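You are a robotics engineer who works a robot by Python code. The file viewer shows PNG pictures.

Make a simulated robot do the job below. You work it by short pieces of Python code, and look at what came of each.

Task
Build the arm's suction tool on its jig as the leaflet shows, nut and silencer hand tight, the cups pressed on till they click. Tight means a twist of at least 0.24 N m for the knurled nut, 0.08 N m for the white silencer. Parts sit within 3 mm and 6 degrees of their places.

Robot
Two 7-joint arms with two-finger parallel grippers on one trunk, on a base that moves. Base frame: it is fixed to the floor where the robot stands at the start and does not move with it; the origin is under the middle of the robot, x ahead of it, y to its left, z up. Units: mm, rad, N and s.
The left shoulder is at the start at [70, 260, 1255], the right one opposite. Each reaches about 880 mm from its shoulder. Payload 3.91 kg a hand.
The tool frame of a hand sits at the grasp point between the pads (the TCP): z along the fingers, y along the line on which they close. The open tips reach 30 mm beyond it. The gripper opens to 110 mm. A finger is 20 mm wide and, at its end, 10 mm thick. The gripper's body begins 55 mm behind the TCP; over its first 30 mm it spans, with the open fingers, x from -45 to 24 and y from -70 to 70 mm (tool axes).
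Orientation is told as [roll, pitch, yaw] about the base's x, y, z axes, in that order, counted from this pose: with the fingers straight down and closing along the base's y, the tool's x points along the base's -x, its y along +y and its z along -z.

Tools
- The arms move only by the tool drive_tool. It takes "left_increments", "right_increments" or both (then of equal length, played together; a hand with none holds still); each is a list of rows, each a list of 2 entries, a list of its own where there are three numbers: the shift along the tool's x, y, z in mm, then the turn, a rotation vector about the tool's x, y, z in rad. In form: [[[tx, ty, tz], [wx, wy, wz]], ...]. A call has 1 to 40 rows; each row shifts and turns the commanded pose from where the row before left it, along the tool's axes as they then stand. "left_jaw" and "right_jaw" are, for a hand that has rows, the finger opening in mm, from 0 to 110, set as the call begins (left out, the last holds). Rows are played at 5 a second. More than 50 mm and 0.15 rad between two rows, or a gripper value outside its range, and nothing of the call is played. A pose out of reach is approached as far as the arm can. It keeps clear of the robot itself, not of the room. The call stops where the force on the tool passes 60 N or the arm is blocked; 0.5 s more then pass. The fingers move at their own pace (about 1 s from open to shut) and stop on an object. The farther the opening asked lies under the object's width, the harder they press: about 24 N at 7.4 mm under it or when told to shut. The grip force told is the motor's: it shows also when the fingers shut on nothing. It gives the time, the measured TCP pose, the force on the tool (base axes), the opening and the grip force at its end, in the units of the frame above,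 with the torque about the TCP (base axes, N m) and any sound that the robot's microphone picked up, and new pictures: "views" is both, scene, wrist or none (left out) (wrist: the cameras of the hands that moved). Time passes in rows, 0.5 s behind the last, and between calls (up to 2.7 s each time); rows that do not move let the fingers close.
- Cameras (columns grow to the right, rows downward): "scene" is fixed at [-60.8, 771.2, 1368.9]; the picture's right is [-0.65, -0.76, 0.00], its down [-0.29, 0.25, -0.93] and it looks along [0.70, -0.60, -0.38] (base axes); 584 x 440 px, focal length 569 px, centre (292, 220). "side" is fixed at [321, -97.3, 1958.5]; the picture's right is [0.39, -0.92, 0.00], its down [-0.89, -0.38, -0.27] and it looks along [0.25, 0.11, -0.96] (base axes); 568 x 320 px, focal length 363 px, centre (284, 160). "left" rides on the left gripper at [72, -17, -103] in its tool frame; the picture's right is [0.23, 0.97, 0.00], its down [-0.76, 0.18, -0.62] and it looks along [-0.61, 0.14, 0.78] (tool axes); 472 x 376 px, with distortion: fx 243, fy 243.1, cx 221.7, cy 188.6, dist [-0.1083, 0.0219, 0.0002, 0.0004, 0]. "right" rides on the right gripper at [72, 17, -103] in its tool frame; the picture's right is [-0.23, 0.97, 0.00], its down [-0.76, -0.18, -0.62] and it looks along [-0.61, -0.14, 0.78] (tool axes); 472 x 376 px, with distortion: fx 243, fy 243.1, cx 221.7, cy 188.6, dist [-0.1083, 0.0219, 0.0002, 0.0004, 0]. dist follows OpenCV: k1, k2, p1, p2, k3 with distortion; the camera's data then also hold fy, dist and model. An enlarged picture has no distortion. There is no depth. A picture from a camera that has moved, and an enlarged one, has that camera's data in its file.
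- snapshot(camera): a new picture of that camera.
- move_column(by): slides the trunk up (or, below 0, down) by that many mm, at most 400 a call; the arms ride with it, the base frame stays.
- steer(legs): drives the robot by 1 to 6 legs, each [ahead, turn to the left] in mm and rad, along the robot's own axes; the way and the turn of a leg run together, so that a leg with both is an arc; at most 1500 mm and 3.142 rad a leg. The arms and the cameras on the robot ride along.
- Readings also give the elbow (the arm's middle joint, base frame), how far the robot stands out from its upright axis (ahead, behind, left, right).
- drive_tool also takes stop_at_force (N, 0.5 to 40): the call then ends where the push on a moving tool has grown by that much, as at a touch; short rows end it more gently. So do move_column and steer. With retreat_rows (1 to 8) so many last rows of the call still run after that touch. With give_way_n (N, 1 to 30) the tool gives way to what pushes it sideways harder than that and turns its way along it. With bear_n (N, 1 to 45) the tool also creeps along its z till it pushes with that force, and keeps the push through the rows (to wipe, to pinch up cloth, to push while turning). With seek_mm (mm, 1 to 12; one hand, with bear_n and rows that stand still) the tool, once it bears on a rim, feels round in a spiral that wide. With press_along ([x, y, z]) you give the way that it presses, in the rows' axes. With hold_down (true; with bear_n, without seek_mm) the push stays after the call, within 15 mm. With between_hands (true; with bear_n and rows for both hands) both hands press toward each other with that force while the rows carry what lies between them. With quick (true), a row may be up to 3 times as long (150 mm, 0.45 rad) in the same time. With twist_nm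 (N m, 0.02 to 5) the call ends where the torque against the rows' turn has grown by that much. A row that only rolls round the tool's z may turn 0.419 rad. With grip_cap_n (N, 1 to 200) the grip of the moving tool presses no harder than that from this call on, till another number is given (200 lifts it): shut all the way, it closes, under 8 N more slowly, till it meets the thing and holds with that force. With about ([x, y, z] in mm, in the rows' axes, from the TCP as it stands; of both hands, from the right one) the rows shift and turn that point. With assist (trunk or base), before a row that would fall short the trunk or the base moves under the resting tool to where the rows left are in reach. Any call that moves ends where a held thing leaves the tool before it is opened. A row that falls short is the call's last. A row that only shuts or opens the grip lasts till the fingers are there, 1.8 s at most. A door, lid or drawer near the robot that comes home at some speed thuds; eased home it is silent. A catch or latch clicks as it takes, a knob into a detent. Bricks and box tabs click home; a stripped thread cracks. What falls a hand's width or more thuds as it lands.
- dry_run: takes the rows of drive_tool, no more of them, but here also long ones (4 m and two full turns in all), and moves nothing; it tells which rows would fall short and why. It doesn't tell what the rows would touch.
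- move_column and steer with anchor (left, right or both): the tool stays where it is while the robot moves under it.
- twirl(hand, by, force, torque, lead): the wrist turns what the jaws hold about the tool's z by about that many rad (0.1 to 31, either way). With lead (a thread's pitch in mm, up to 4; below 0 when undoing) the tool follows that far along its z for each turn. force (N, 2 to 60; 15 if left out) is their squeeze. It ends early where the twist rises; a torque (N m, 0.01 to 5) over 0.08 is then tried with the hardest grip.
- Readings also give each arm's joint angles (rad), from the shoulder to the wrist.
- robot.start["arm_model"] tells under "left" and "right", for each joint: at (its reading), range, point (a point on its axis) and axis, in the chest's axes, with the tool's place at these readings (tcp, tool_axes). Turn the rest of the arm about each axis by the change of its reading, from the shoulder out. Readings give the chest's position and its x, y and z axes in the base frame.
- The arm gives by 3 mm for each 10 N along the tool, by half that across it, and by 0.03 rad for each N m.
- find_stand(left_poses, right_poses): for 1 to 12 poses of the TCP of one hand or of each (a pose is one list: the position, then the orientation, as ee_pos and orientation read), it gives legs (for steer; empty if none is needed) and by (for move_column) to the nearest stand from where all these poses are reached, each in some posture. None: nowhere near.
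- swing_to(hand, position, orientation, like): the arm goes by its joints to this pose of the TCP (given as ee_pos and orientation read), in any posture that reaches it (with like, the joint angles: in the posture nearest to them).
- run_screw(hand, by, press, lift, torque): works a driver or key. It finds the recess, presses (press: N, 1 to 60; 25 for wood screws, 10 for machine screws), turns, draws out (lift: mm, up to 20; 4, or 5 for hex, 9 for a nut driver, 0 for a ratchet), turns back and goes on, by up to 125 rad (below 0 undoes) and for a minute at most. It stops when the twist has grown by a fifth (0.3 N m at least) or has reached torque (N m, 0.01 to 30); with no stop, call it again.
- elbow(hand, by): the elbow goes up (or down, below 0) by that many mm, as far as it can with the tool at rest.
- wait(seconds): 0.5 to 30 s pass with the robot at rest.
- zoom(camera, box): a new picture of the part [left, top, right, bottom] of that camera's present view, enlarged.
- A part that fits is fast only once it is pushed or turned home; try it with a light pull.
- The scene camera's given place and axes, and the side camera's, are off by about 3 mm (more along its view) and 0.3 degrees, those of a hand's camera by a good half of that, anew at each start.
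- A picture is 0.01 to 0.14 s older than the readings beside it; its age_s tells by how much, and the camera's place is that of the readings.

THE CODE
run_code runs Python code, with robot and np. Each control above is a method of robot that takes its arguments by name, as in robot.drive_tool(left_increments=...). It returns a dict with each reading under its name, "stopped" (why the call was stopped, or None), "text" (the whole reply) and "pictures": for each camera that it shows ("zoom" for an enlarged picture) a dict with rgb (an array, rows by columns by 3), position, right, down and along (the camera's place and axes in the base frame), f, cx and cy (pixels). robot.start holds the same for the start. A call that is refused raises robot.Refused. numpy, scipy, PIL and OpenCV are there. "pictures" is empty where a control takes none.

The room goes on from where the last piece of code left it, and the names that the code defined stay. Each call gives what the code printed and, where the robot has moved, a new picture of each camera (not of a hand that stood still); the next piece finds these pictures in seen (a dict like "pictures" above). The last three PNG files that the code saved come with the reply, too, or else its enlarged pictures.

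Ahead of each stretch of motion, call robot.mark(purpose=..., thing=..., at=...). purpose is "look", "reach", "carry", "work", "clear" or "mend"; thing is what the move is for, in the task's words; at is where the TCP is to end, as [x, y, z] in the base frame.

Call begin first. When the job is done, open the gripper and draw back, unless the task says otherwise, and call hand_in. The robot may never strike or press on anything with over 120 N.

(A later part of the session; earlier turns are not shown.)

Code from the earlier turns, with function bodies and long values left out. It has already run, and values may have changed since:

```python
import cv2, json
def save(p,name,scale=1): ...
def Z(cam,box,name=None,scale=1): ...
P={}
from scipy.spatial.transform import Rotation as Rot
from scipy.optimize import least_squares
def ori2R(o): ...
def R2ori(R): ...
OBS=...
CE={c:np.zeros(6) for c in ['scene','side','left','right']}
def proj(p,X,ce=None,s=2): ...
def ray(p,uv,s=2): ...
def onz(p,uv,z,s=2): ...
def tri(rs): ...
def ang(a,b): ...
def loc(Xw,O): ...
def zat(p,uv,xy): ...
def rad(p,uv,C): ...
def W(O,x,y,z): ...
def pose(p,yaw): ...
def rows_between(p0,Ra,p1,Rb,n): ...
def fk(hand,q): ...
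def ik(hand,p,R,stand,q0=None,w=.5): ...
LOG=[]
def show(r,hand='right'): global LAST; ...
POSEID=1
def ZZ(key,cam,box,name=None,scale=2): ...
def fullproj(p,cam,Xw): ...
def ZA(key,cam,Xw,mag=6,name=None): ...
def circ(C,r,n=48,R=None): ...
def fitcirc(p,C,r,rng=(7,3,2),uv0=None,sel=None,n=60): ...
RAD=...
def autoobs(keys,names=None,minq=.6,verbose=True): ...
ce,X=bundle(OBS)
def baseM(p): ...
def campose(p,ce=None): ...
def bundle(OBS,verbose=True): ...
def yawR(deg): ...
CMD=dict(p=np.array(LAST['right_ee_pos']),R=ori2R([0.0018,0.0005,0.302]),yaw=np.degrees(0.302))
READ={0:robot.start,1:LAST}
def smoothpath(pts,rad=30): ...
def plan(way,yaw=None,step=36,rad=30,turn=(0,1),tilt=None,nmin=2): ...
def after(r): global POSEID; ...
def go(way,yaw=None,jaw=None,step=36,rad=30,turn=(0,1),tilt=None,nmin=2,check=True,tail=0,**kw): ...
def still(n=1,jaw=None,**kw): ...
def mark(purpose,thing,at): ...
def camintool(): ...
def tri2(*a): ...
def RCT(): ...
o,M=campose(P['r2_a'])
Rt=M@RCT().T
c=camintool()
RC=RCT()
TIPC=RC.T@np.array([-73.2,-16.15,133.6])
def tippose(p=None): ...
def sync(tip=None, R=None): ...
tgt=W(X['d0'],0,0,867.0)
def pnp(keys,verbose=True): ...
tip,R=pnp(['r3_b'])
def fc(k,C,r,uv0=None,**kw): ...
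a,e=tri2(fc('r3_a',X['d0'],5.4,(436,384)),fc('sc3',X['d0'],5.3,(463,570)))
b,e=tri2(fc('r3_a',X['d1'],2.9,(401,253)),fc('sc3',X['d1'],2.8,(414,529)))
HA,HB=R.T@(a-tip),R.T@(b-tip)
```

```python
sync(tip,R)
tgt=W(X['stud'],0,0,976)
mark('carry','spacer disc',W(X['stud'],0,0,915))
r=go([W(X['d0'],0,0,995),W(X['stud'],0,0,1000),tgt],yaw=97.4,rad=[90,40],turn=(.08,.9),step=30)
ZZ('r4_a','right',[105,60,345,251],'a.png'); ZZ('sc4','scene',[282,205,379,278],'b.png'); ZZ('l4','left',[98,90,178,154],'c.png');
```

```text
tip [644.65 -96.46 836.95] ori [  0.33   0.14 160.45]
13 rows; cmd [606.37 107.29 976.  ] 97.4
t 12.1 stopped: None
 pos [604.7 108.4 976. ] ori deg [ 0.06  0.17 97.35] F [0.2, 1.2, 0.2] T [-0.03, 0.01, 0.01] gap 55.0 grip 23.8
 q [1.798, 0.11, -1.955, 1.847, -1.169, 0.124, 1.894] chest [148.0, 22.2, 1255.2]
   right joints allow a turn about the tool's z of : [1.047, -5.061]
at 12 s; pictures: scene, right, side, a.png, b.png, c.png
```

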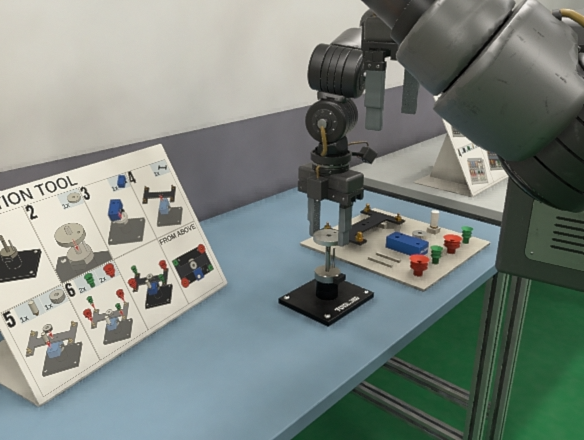

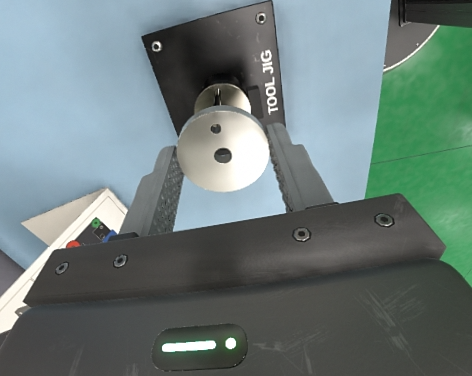

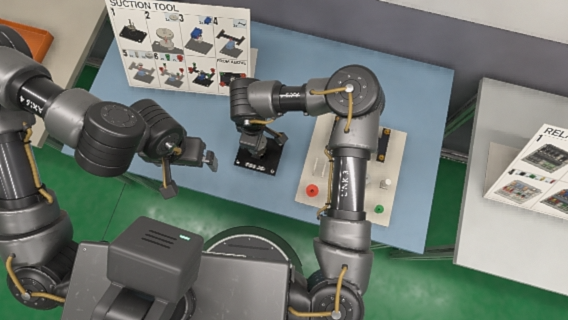

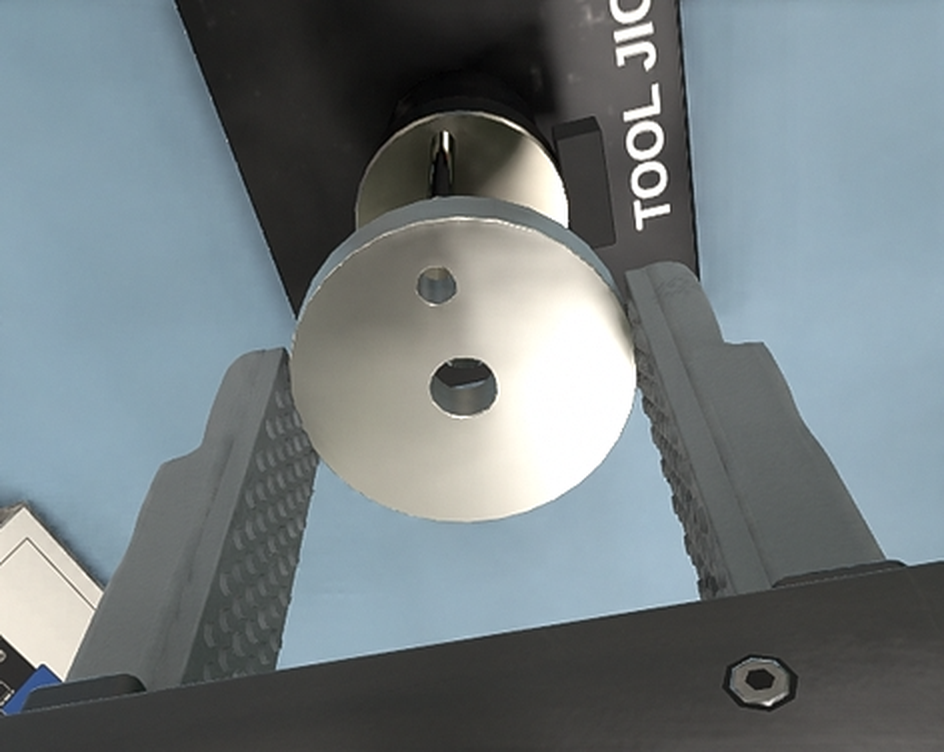

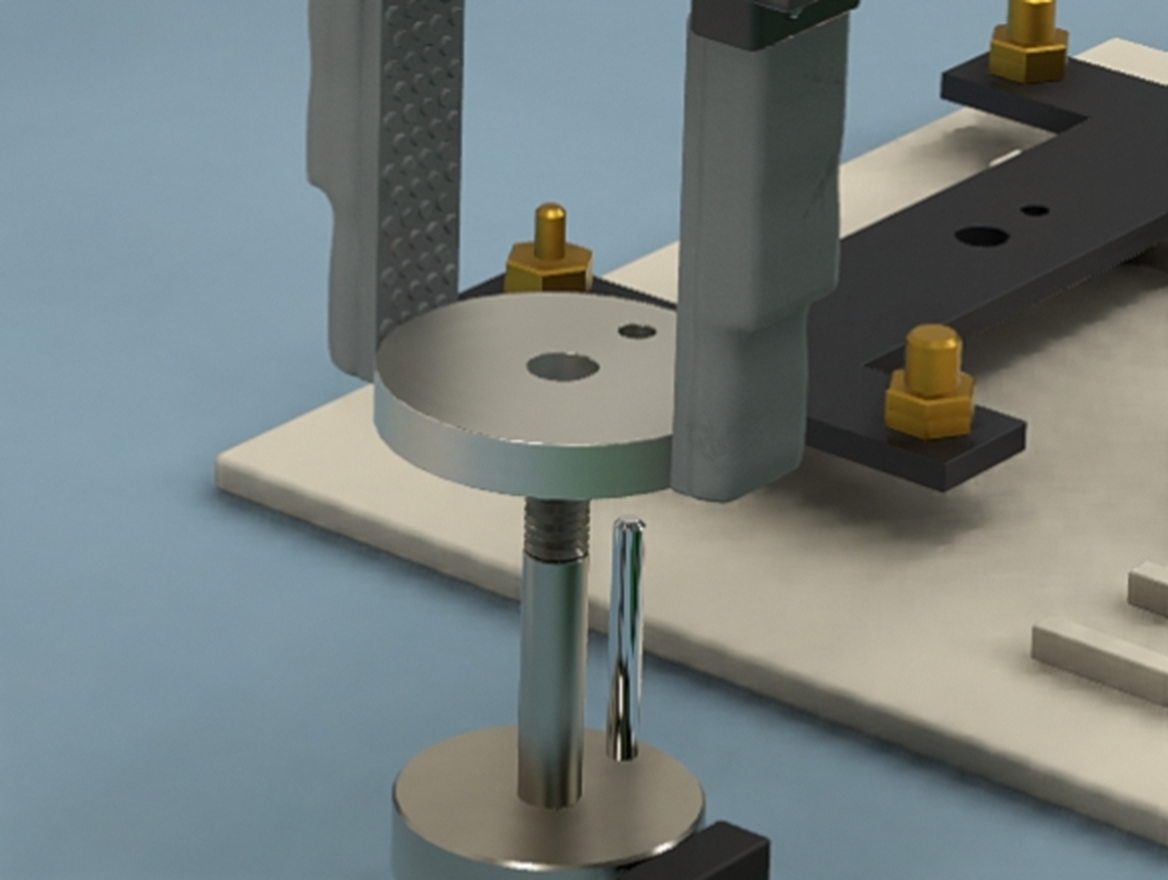

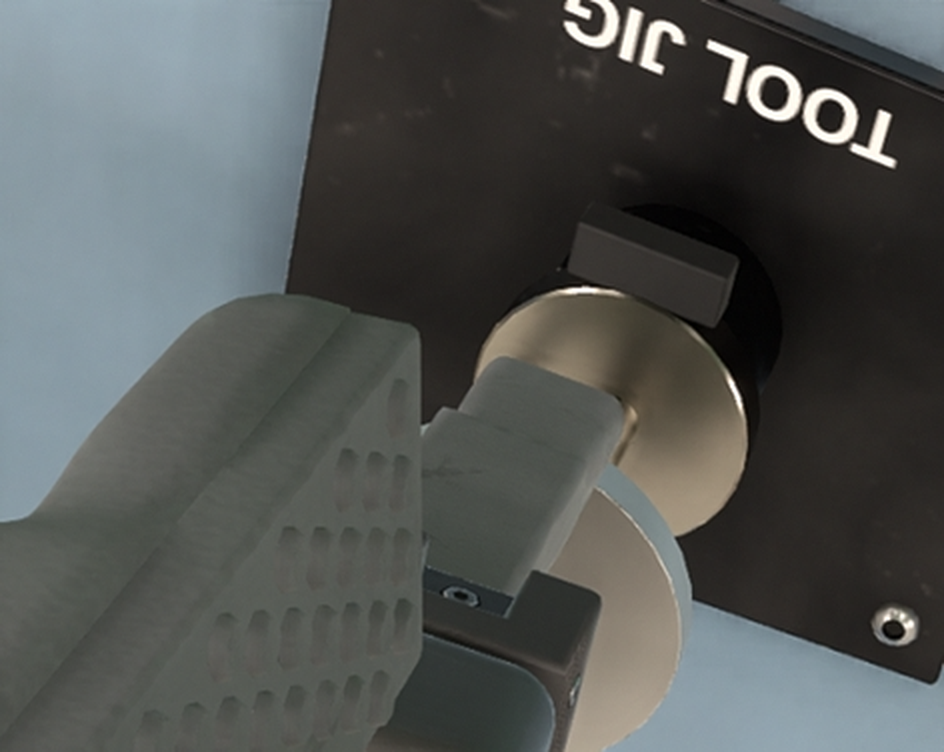

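```python
ZZ('r4_j','right',[135,0,285,120],'a.png')
RAD.update(sBR=2.3,sFR=2.3,sBL=2.3,sFL=2.3,fl=23.9)
autoobs(['r4_j'],names=['sBR','sFR','fl'],minq=.35)
def pnp(keys,held=(),verbose=True):
    key=('right',P[keys[0]]['pid']); sc=np.array([1,1,1,1e-3,1e-3,1e-3]); Rr=ori2R(READ[key[1]]['right_orientation'])
    def res(x):
        ce=dict(CE); ce[key]=x*sc; r=[x/np.array([.8,.8,.8,1.2,1.2,1.2])]
        for k in keys:
            ns=list(OBS.get(k,{}))
            if ns: r.append(((proj(P[k],np.array([X[n] for n in ns]),ce)-np.array([OBS[k][n] for n in ns]))/.8).ravel())
        o,M=campose(P[keys[0]],ce); Rt=M@RC.T; tp=o+M@TIPC
        for (k,uv),h in held: r.append((proj(P[k],tp+Rt@h)-uv)/.8)
        r.append(Rot.from_matrix(Rt@Rr.T).as_rotvec()/.0015)
        return np.concatenate(r)
    s=least_squares(res,np.zeros(6)); CE[key]=s.x*sc
    tip,R=tippose(P[keys[0]]); rr=READ[key[1]]
    if verbose: print('pnp',s.x,'res',s.fun[6:-3],'\n tip',tip,'ori',np.degrees(R2ori(R)),'tip-reading',tip-(np.array(rr['right_ee_pos'])+30*Rr[:,2]))
    return tip,R
tip,R=pnp(['r4_j'])
h=[(fc('sc4',tip+R@HA,5.3,(563,366)),HA),(fc('sc4',tip+R@HB,2.8,(637,330)),HB)]
tip,R=pnp(['r4_j'],h)
print('hand view of holes, shift px',fitcirc(P['r4_a'],tip+R@HA,5.4)[3],fitcirc(P['r4_a'],tip+R@HB,2.9)[3])
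print('hole-stud',tip+R@HA-X['stud'],'pinhole-pin',tip+R@HB-X['pin'])
def overlay(k,items,name):
    im=cv2.resize(P[k]['rgb'],None,fx=2,fy=2,interpolation=cv2.INTER_CUBIC)
    for C,r,col in items:
        cv2.polylines(im,[((proj(P[k],circ(C,r))-.5)*16).astype(np.int32)],True,col,1,cv2.LINE_AA,4)
    save(im,name)
overlay('sc4',[(W(X['stud'],0,0,z),5,(255,0,0)) for z in (884,900,924,940)]+[(W(X['pin'],0,0,z),2.5,(255,0,0)) for z in (884,900,922)]+[(tip+R@HA,27.9,(0,255,0)),(tip+R@(HA+[0,0,9]),27.9,(0,255,0))],'b.png')
```

```text
r4_j sBR r 2.41 q 1.00 [-2.16 -0.23] 
r4_j sFR r 2.41 q 1.00 [-2.   -0.53] 
r4_j fl r 23.70 q 0.40 [-3.11 -3.23] 
pnp [ 0.27  0.45 -0.39  0.1   0.25  0.44] res [ 0.54 -1.   -1.39 -0.47  0.96  1.52] 
 tip [606.36 106.91 947.8 ] ori [-0.    0.21 97.39] tip-reading [ 1.68 -1.4   1.8 ]
   sc4 [562.59 366.95] r 5.32 q 0.92
   sc4 [637.11 331.62] r 2.79 q 0.95
pnp [ 0.44  0.09  0.43  0.61 -0.27 -0.01] res [-1.16 -1.05 -0.31 -1.3   0.64  3.28  0.04 -0.24 -0.68 -1.21] 
 tip [606.29 107.08 946.9 ] ori [-0.04  0.25 97.4 ] tip-reading [ 1.61 -1.23  0.9 ]
hand view of holes, shift px [0.7  0.04] [ 0.55 -0.92]
hole-stud [ 0.06 -0.09 14.11] pinhole-pin [ 0.02 -0.01 31.42]
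at 12 s; pictures: a.png, b.png
```

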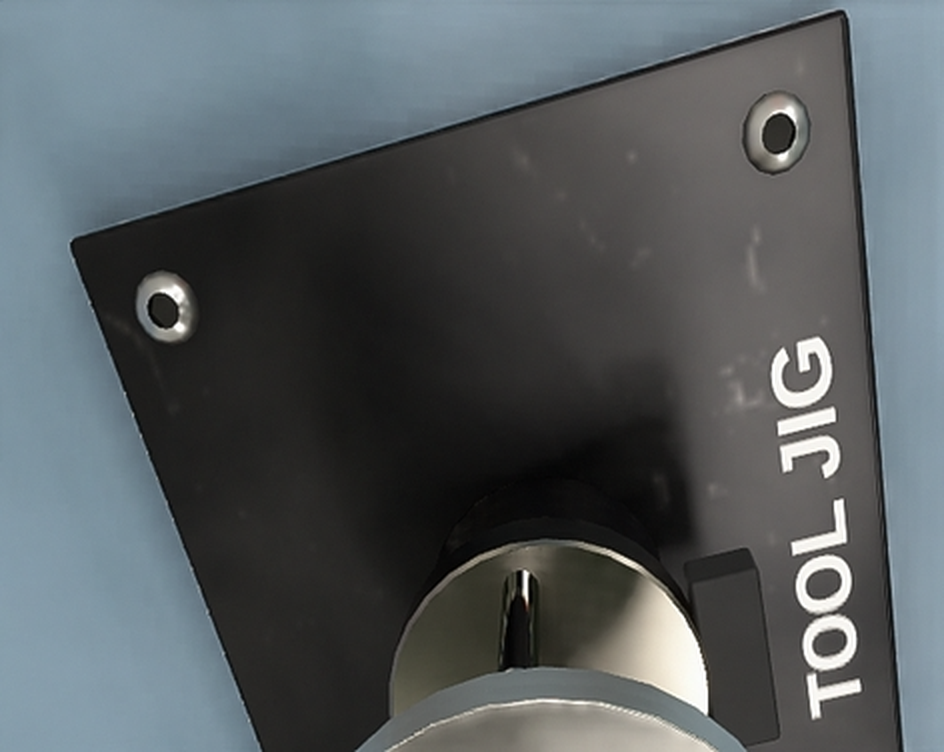

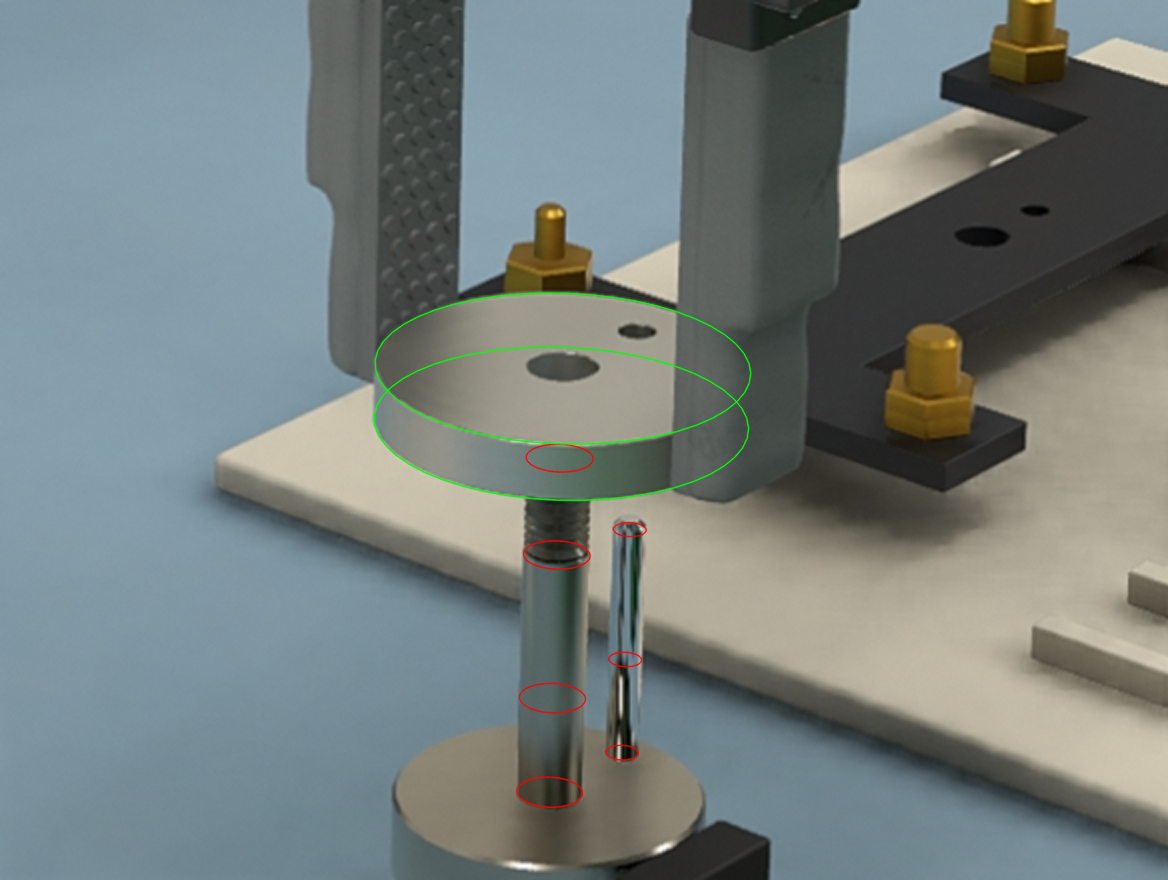

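```python
sync(tip,R)
tgt=W(X['stud'],0,-0.1,913.3)
mark('carry','spacer disc',tgt)
r=go([tgt],yaw=97.4,step=5,tilt=[0,np.radians(.1),0],stop_at_force=6)
ZZ('sc5','scene',[282,225,379,298],'b.png');
```

```text
tip [606.29 107.08 946.9 ] ori [-0.04  0.25 97.4 ]
15 rows; cmd [606.38 107.19 913.3 ] 97.4
t 15.3 stopped: None
 pos [605.4 107.8 914. ] ori deg [ 0.17 -0.57 97.17] F [0.6, -0.7, 4.8] T [-0.1, 0.09, -0.01] gap 55.0 grip 23.8
 q [1.67, 0.099, -2.012, 1.78, -1.121, 0.01, 1.838] chest [147.5, 22.4, 1255.4]
   right joints allow a turn about the tool's z of : [1.222, -5.061]
at 15 s; pictures: scene, right, side, b.png
```

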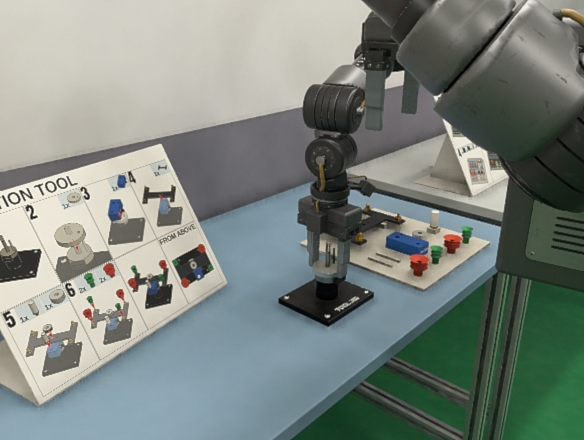

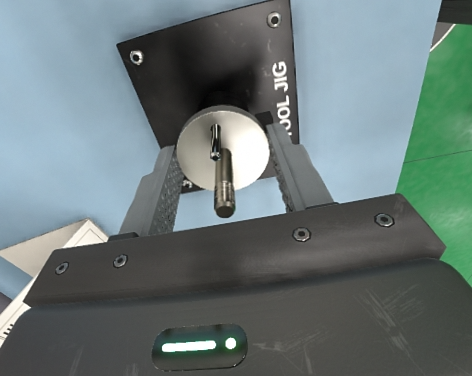

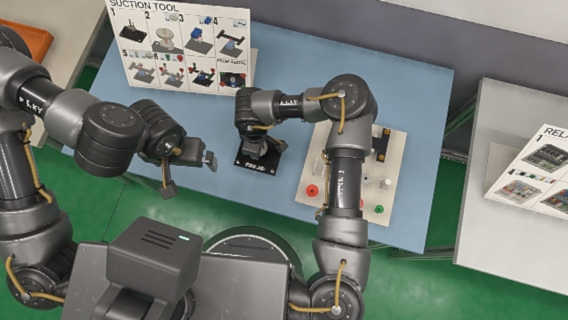

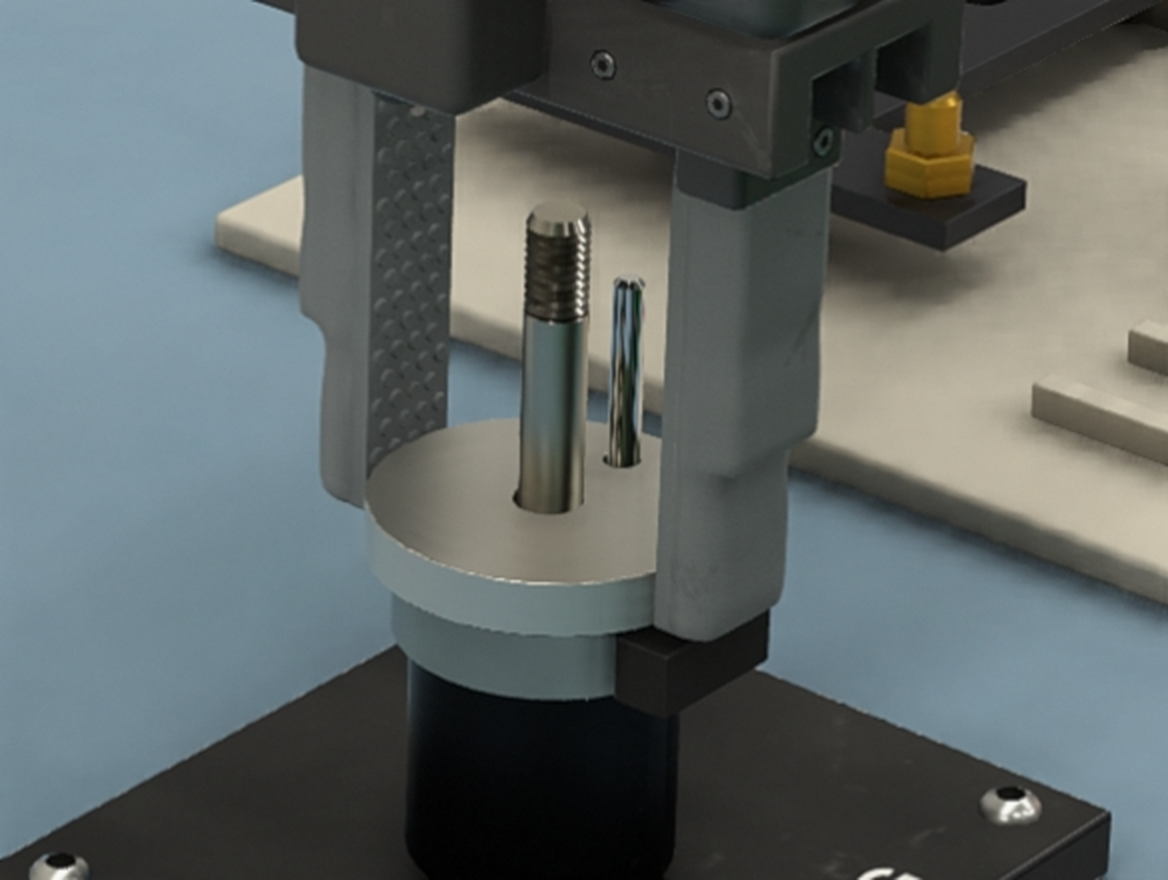

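```python
mark('clear','spacer disc',W(X['stud'],0,0,990))
r=still(1,jaw=64)
GB=W(X['b0'],-8,-5.5,905)
mark('reach','blue vacuum block',W(GB,0,0,863))
r=go([W(X['stud'],0,0,1015),W(GB,0,0,985),GB],yaw=187.4,rad=[40,70],turn=(.12,.95),step=34)
ZZ('r6_a','right',[125,20,335,187],'a.png'); ZZ('r6_b','right',[270,20,472,200]);ZZ('sc6','scene',[282,225,379,298],'b.png')
RAD.update(b0=5.4,b1=2.9,b2=3.95)
autoobs(['r6_a','r6_b'],names=['b0','b1','b2','nut','r2h'])
tip,R=pnp([k for k in ['r6_a','r6_b'] if k in OBS])
```

```text
t 16.5 stopped: None
 pos [605.5 107.9 913.9] ori deg [ 0.17 -0.57 97.17] F [0.6, -0.6, -0.1] T [0.01, 0.01, -0.01] gap 63.5 grip 0.1
 q [1.67, 0.099, -2.011, 1.782, -1.121, 0.009, 1.838] chest [147.9, 22.5, 1255.2]
   left_mean force : [0.12, -0.08, 0.21]
   right_mean force : [-0.13, 0.01, 0.18]
   right joints allow a turn about the tool's z of : [1.222, -5.061]
16 rows; cmd [ 656.08 -168.86  905.  ] 187.4
t 20.1 stopped: None
 pos [ 654.1 -169.   902.4] ori deg [  -0.46   -0.29 -172.86] F [0.6, -0.5, -0.3] T [0.03, 0.0, 0.0] gap 63.5 grip 0.1
 q [1.726, 0.836, -2.176, 2.08, -1.08, -0.134, -0.213] chest [148.0, 22.1, 1255.6]
   right joints allow a turn about the tool's z of : [3.142, -2.793]
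r6_a nut r 5.36 q 1.00 [ 4.44 -4.84] 
r6_b nut r 5.35 q 1.00 [ 3.9  -4.56] 
pnp [-0.4   0.44  0.3  -1.59 -0.83 -0.27] res [-0.04 -0.15 -0.05  0.28] 
 tip [ 655.37 -168.79  874.67] ori [  -0.37   -0.18 -172.85] tip-reading [ 1.45 -0.01  2.27]
at 20 s; pictures: scene, right, side, a.png, b.png
```

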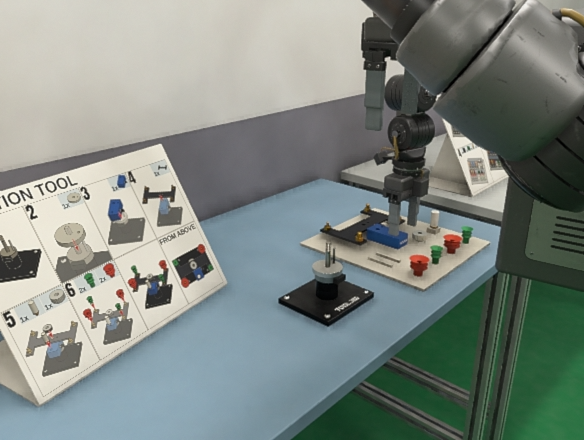

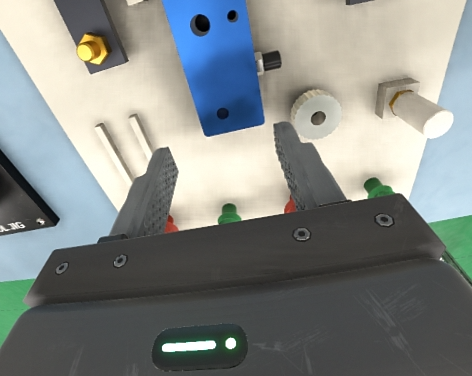

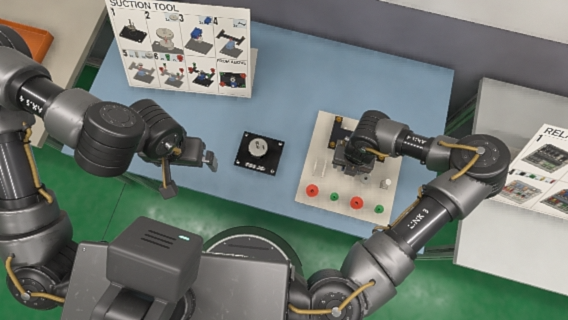

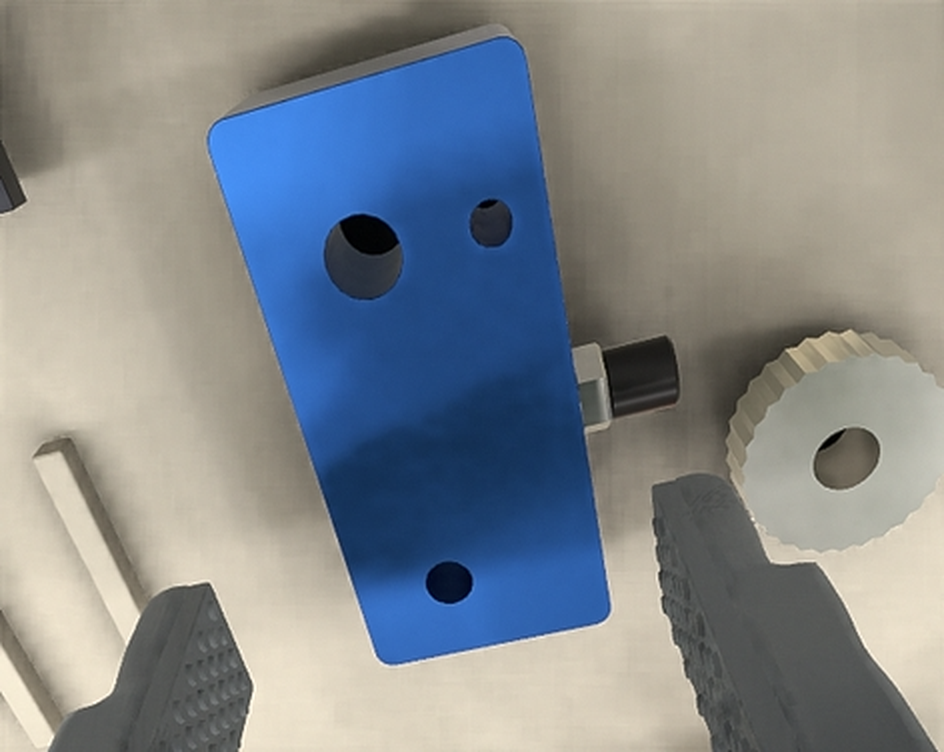

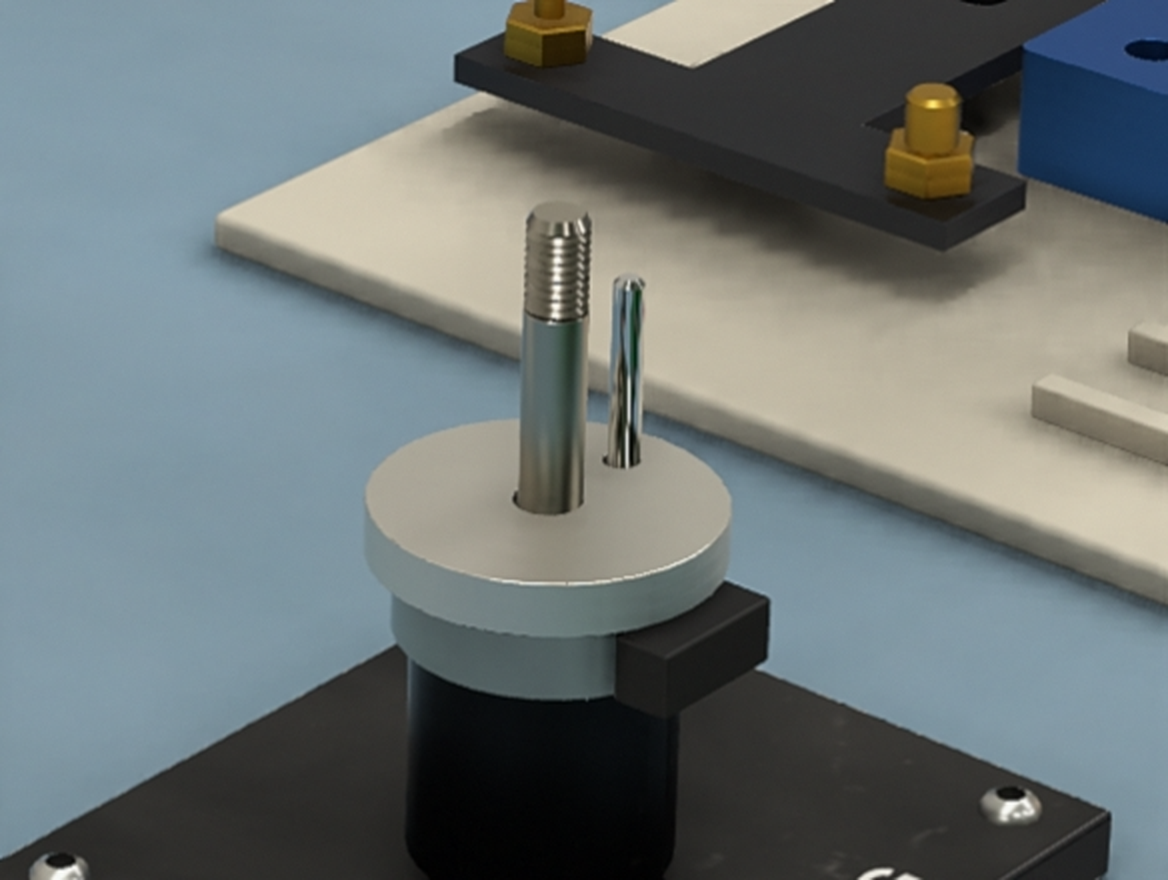

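```python
print(LOG[-1]['text'][-600:])
ZZ('sc7','scene',[335,195,452,283],'a.png'); ZZ('l7','left',[0,40,110,160],'b.png'); ZZ('r6_c','right',[40,0,400,200],'c.png')
for n,uv in dict(b0=(363,257),b1=(491,223),b2=(449,582)).items():
    x=onz(P['r6_a'],uv,X['b0'][2]); print(n,x,x-X[n],loc(x,X['h0']))
```

```text
.0, 902.4]
right_orientation: [-0.008, -0.005, -3.017]
right_wrist_force: [0.6, -0.5, -0.3]
right_torque: [0.03, 0.0, 0.0]
right_finger_gap: 63.5
right_grasp_force: 0.1
right_joint angles: [1.726, 0.836, -2.176, 2.08, -1.08, -0.134, -0.213]
right_elbow: [630.8, -375.1, 1280.2]
right joints allow a turn about the tool's z of: [3.142, -2.793]
trunk travel left (down, up): [-765.0, 175.0]
robot x, y, heading: [149.7, 21.1, 0.301]
stands out: [522.0, 284.0, 378.0, 603.0]
chest position: [148.0, 22.1, 1255.6]
chest axes: [[0.9542, 0.2993, -0.0001], [-0.2993, 0.9542, 0.0003], [0.0002, -0.0003, 1.0]]
b0 [ 698.03 -162.63  854.98] [34.73 -0.26  0.  ] [-73.45  20.36 854.98]
b1 [ 700.38 -180.56  854.98] [34.79 -0.38 -0.01] [-73.44   2.28 854.98]
b2 [ 646.36 -169.52  854.98] [34.57 -0.53  0.06] [-125.58   20.19  854.98]
at 20 s; pictures: a.png, b.png, c.png
```

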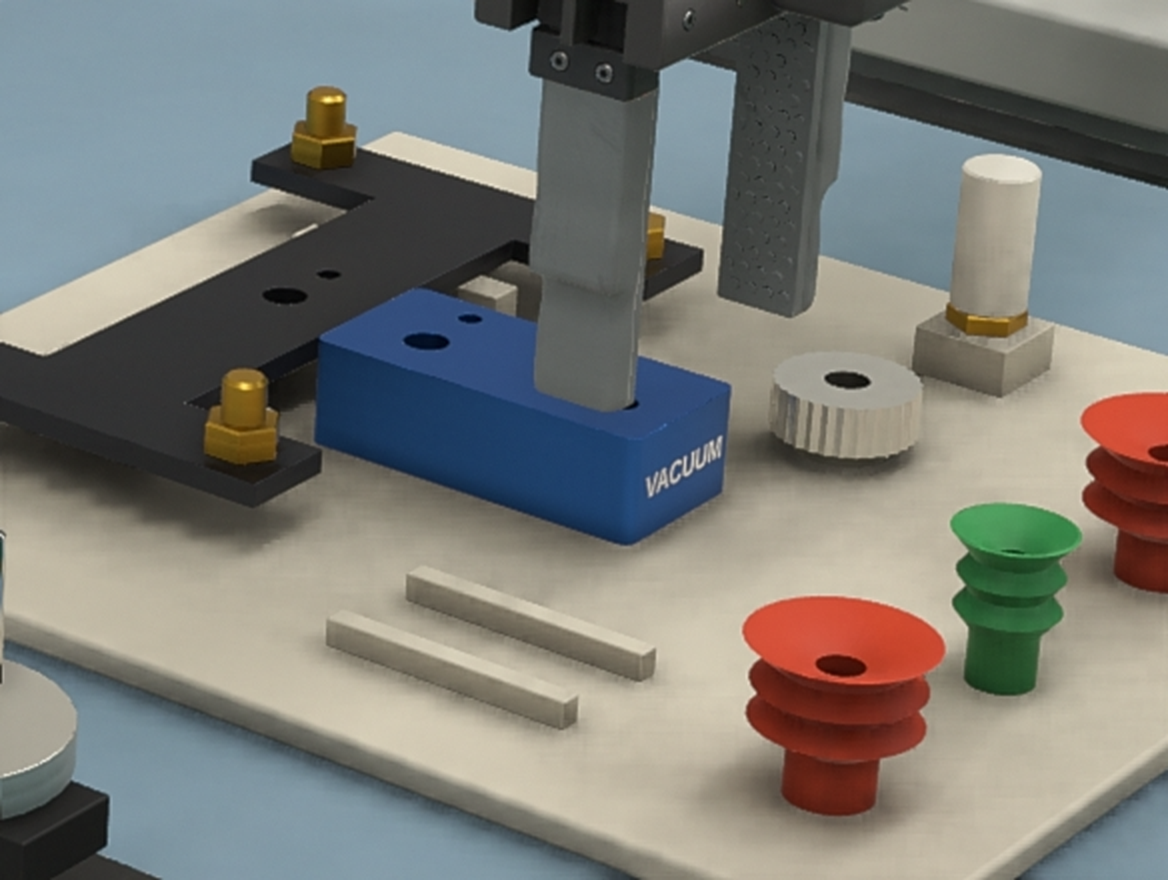

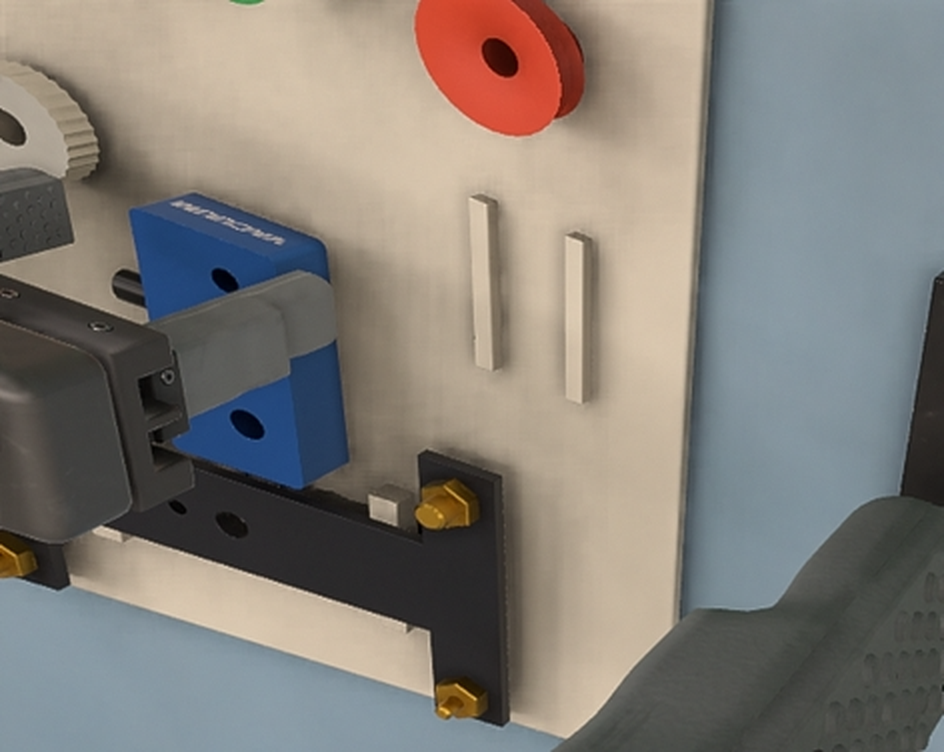

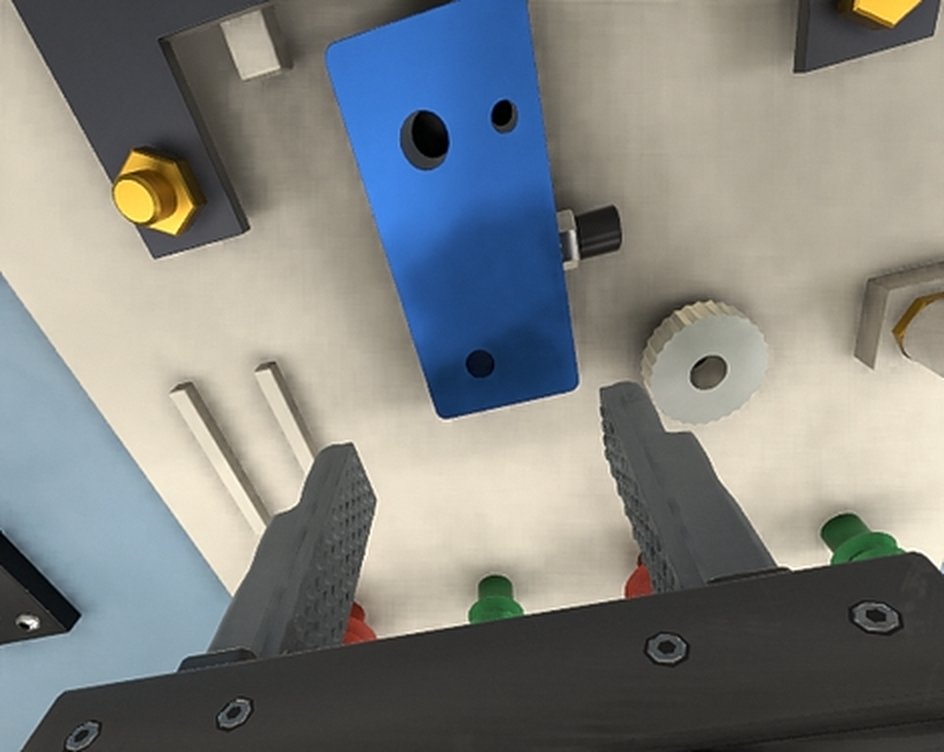

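```python
for n,uv in dict(b0=(363,257),b1=(491,223),b2=(449,582)).items():
    x=onz(P['r6_a'],uv,X[n][2]); f=fc('r6_a',x,RAD[n]); x=onz(P['r6_a'],f[1],X[n][2])
    if n!='b2': print(n,x,tri2(f,fc('sc7',x,RAD[n]-.15)))
    X['B'+n[1]]=x; RAD['B'+n[1]]=RAD[n]
print(ang(X['B2'],X['B0']),ang(X['B0'],X['B1']))
for uv in [(226,200),(340,550),(535,120),(598,520),(575,346),(588,432)]: print(loc(onz(P['r6_a'],uv,855),X['B0']),loc(onz(P['r6_a'],uv,842),X['B0']))
sync(tip,R)
GB=W(X['B0'],-8,-5.5,863)
mark('reach','blue vacuum block',GB)
r=go([W(GB,0,0,900),GB],yaw=7.5+180,jaw=56,step=18,rad=25)
ZZ('r7_a','right',[125,50,335,217],'a.png'); ZZ('r7_b','right',[270,60,472,220])
autoobs(['r7_a','r7_b'],names=['B0','B1','B2','nut'])
tip,R=pnp([k for k in ['r7_a','r7_b'] if k in OBS]); print(loc(tip,X['B0']))
```

```text
r6_a [363.44 258.31] r 5.47 q 0.98
   sc7 [509.24 370.58] r 5.66 q 0.30
b0 [ 697.86 -162.67  854.98] (array([ 697.43, -163.27,  855.84]), [0.81, 0.81])
   r6_a [491.3  223.89] r 2.96 q 1.00
   sc7 [542.46 350.78] r 1.68 q 0.38
b1 [ 700.26 -180.6   854.99] (array([ 700.56, -180.34,  855.04]), [0.38, 0.38])
   r6_a [449.29 582.97] r 3.98 q 1.00
(np.float64(7.582488087086622), np.float64(52.17570083928685)) (np.float64(-82.36728743202767), np.float64(18.08896072176914))
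[ 11.23  15.95 855.  ] [  9.58  18.83 842.  ]
[-41.9  16.1 855. ] [-48.07  18.99 842.  ]
[ 10.55 -25.95 855.  ] [  8.84 -26.63 842.  ]
[-46.52 -26.29 855.  ] [-53.08 -27.01 842.  ]
[-18.5  -26.75 855.  ] [-22.67 -27.5  842.  ]
[-31.64 -26.78 855.  ] [-36.93 -27.53 842.  ]
tip [ 655.37 -168.79  874.67] ori [  -0.37   -0.18 -172.85]
6 rows; cmd [ 690.64 -169.15  863.  ] 187.5
t 22.0 stopped: None
 pos [ 688.4 -171.3  873.6] ori deg [   2.06    0.74 -172.69] F [-2.5, -5.4, 33.5] T [-1.09, -0.16, -0.1] gap 56.9 grip 3.0
 q [1.623, 0.792, -2.124, 1.897, -1.098, -0.145, -0.33] chest [144.3, 22.1, 1255.3]
   right joints allow a turn about the tool's z of : [3.316, -2.618]
Traceback (most recent call last):
  File "code26", line 14, in <module>
    tip,R=pnp([k for k in ['r7_a','r7_b'] if k in OBS]); print(loc(tip,X['B0']))
          ~~~^^^^^^^^^^^^^^^^^^^^^^^^^^^^^^^^^^^^^^^^^^
  File "code22", line 6, in pnp
    key=('right',P[keys[0]]['pid']); sc=np.array([1,1,1,1e-3,1e-3,1e-3]); Rr=ori2R(READ[key[1]]['right_orientation'])
                   ~~~~^^^
IndexError: list index out of range
at 22 s; pictures: scene, right, left, side, a.png
```

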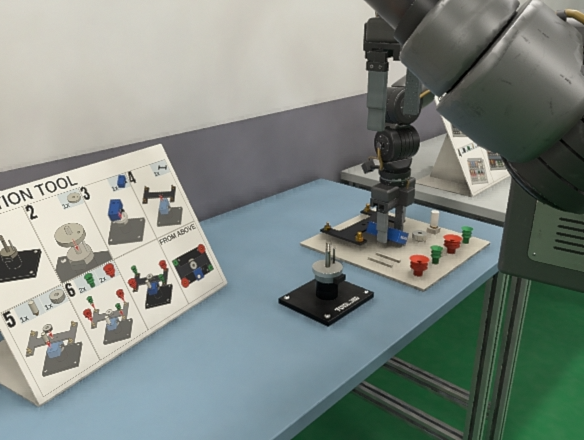

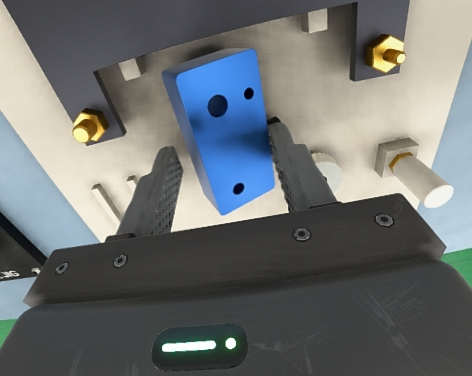

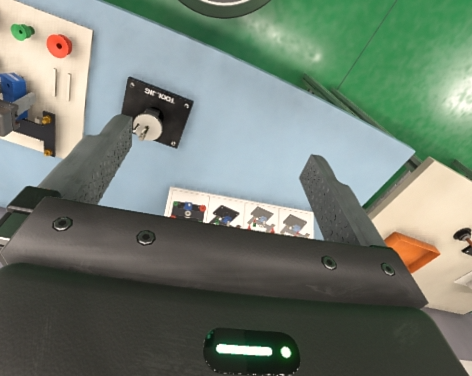

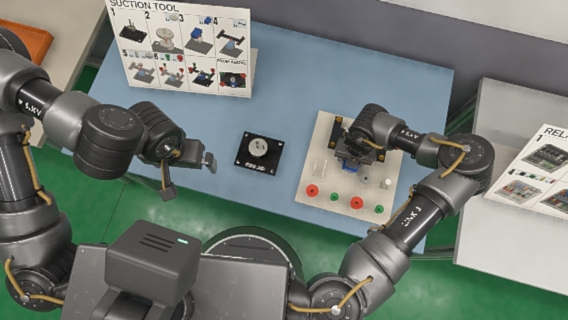

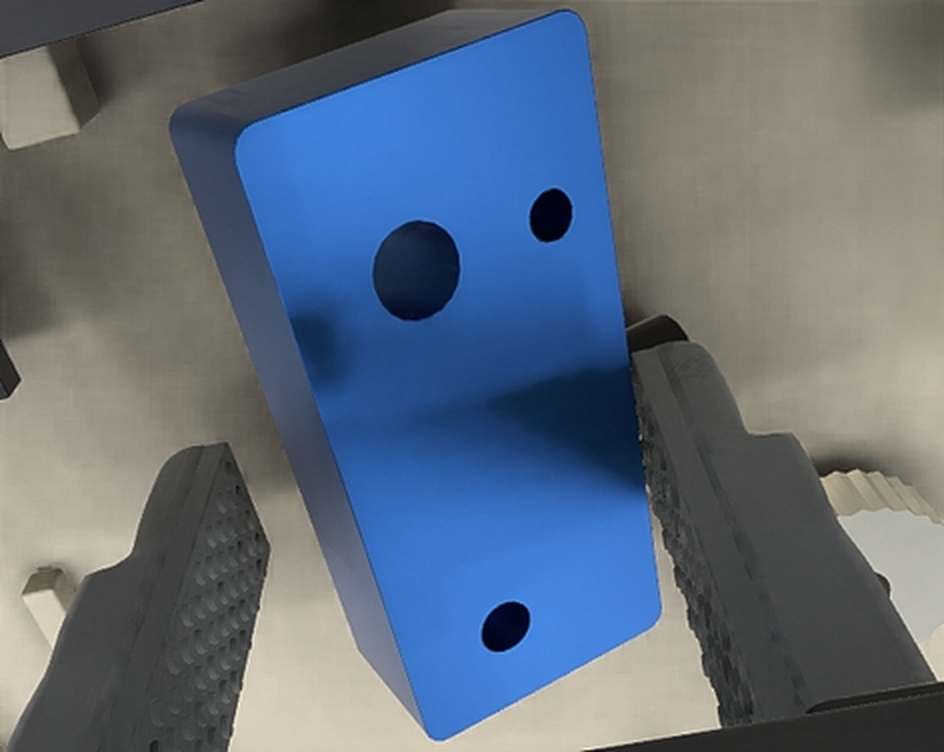

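```python
mark('mend','blue vacuum block',W(GB,0,0,888))
r=go([W(GB,0,0,888)],step=5,jaw=62)
ZZ('r8_a','right',[125,0,355,183],'a.png'); ZZ('r8_b','right',[270,60,472,220],'c.png'); ZZ('sc8','scene',[335,195,452,283],'b.png')
```

```text
8 rows; cmd [ 690.64 -169.15  888.  ] 187.5
t 23.7 stopped: None
 pos [ 689.5 -168.7  885.1] ori deg [  -0.06    0.23 -172.52] F [0.7, 1.0, -0.1] T [0.02, 0.01, 0.02] gap 62.3 grip 0.0
 q [1.646, 0.824, -2.103, 1.922, -1.1, -0.113, -0.339] chest [147.3, 22.5, 1254.6]
   right joints allow a turn about the tool's z of : [3.316, -2.618]
at 24 s; pictures: scene, right, left, side, a.png, c.png, b.png
```

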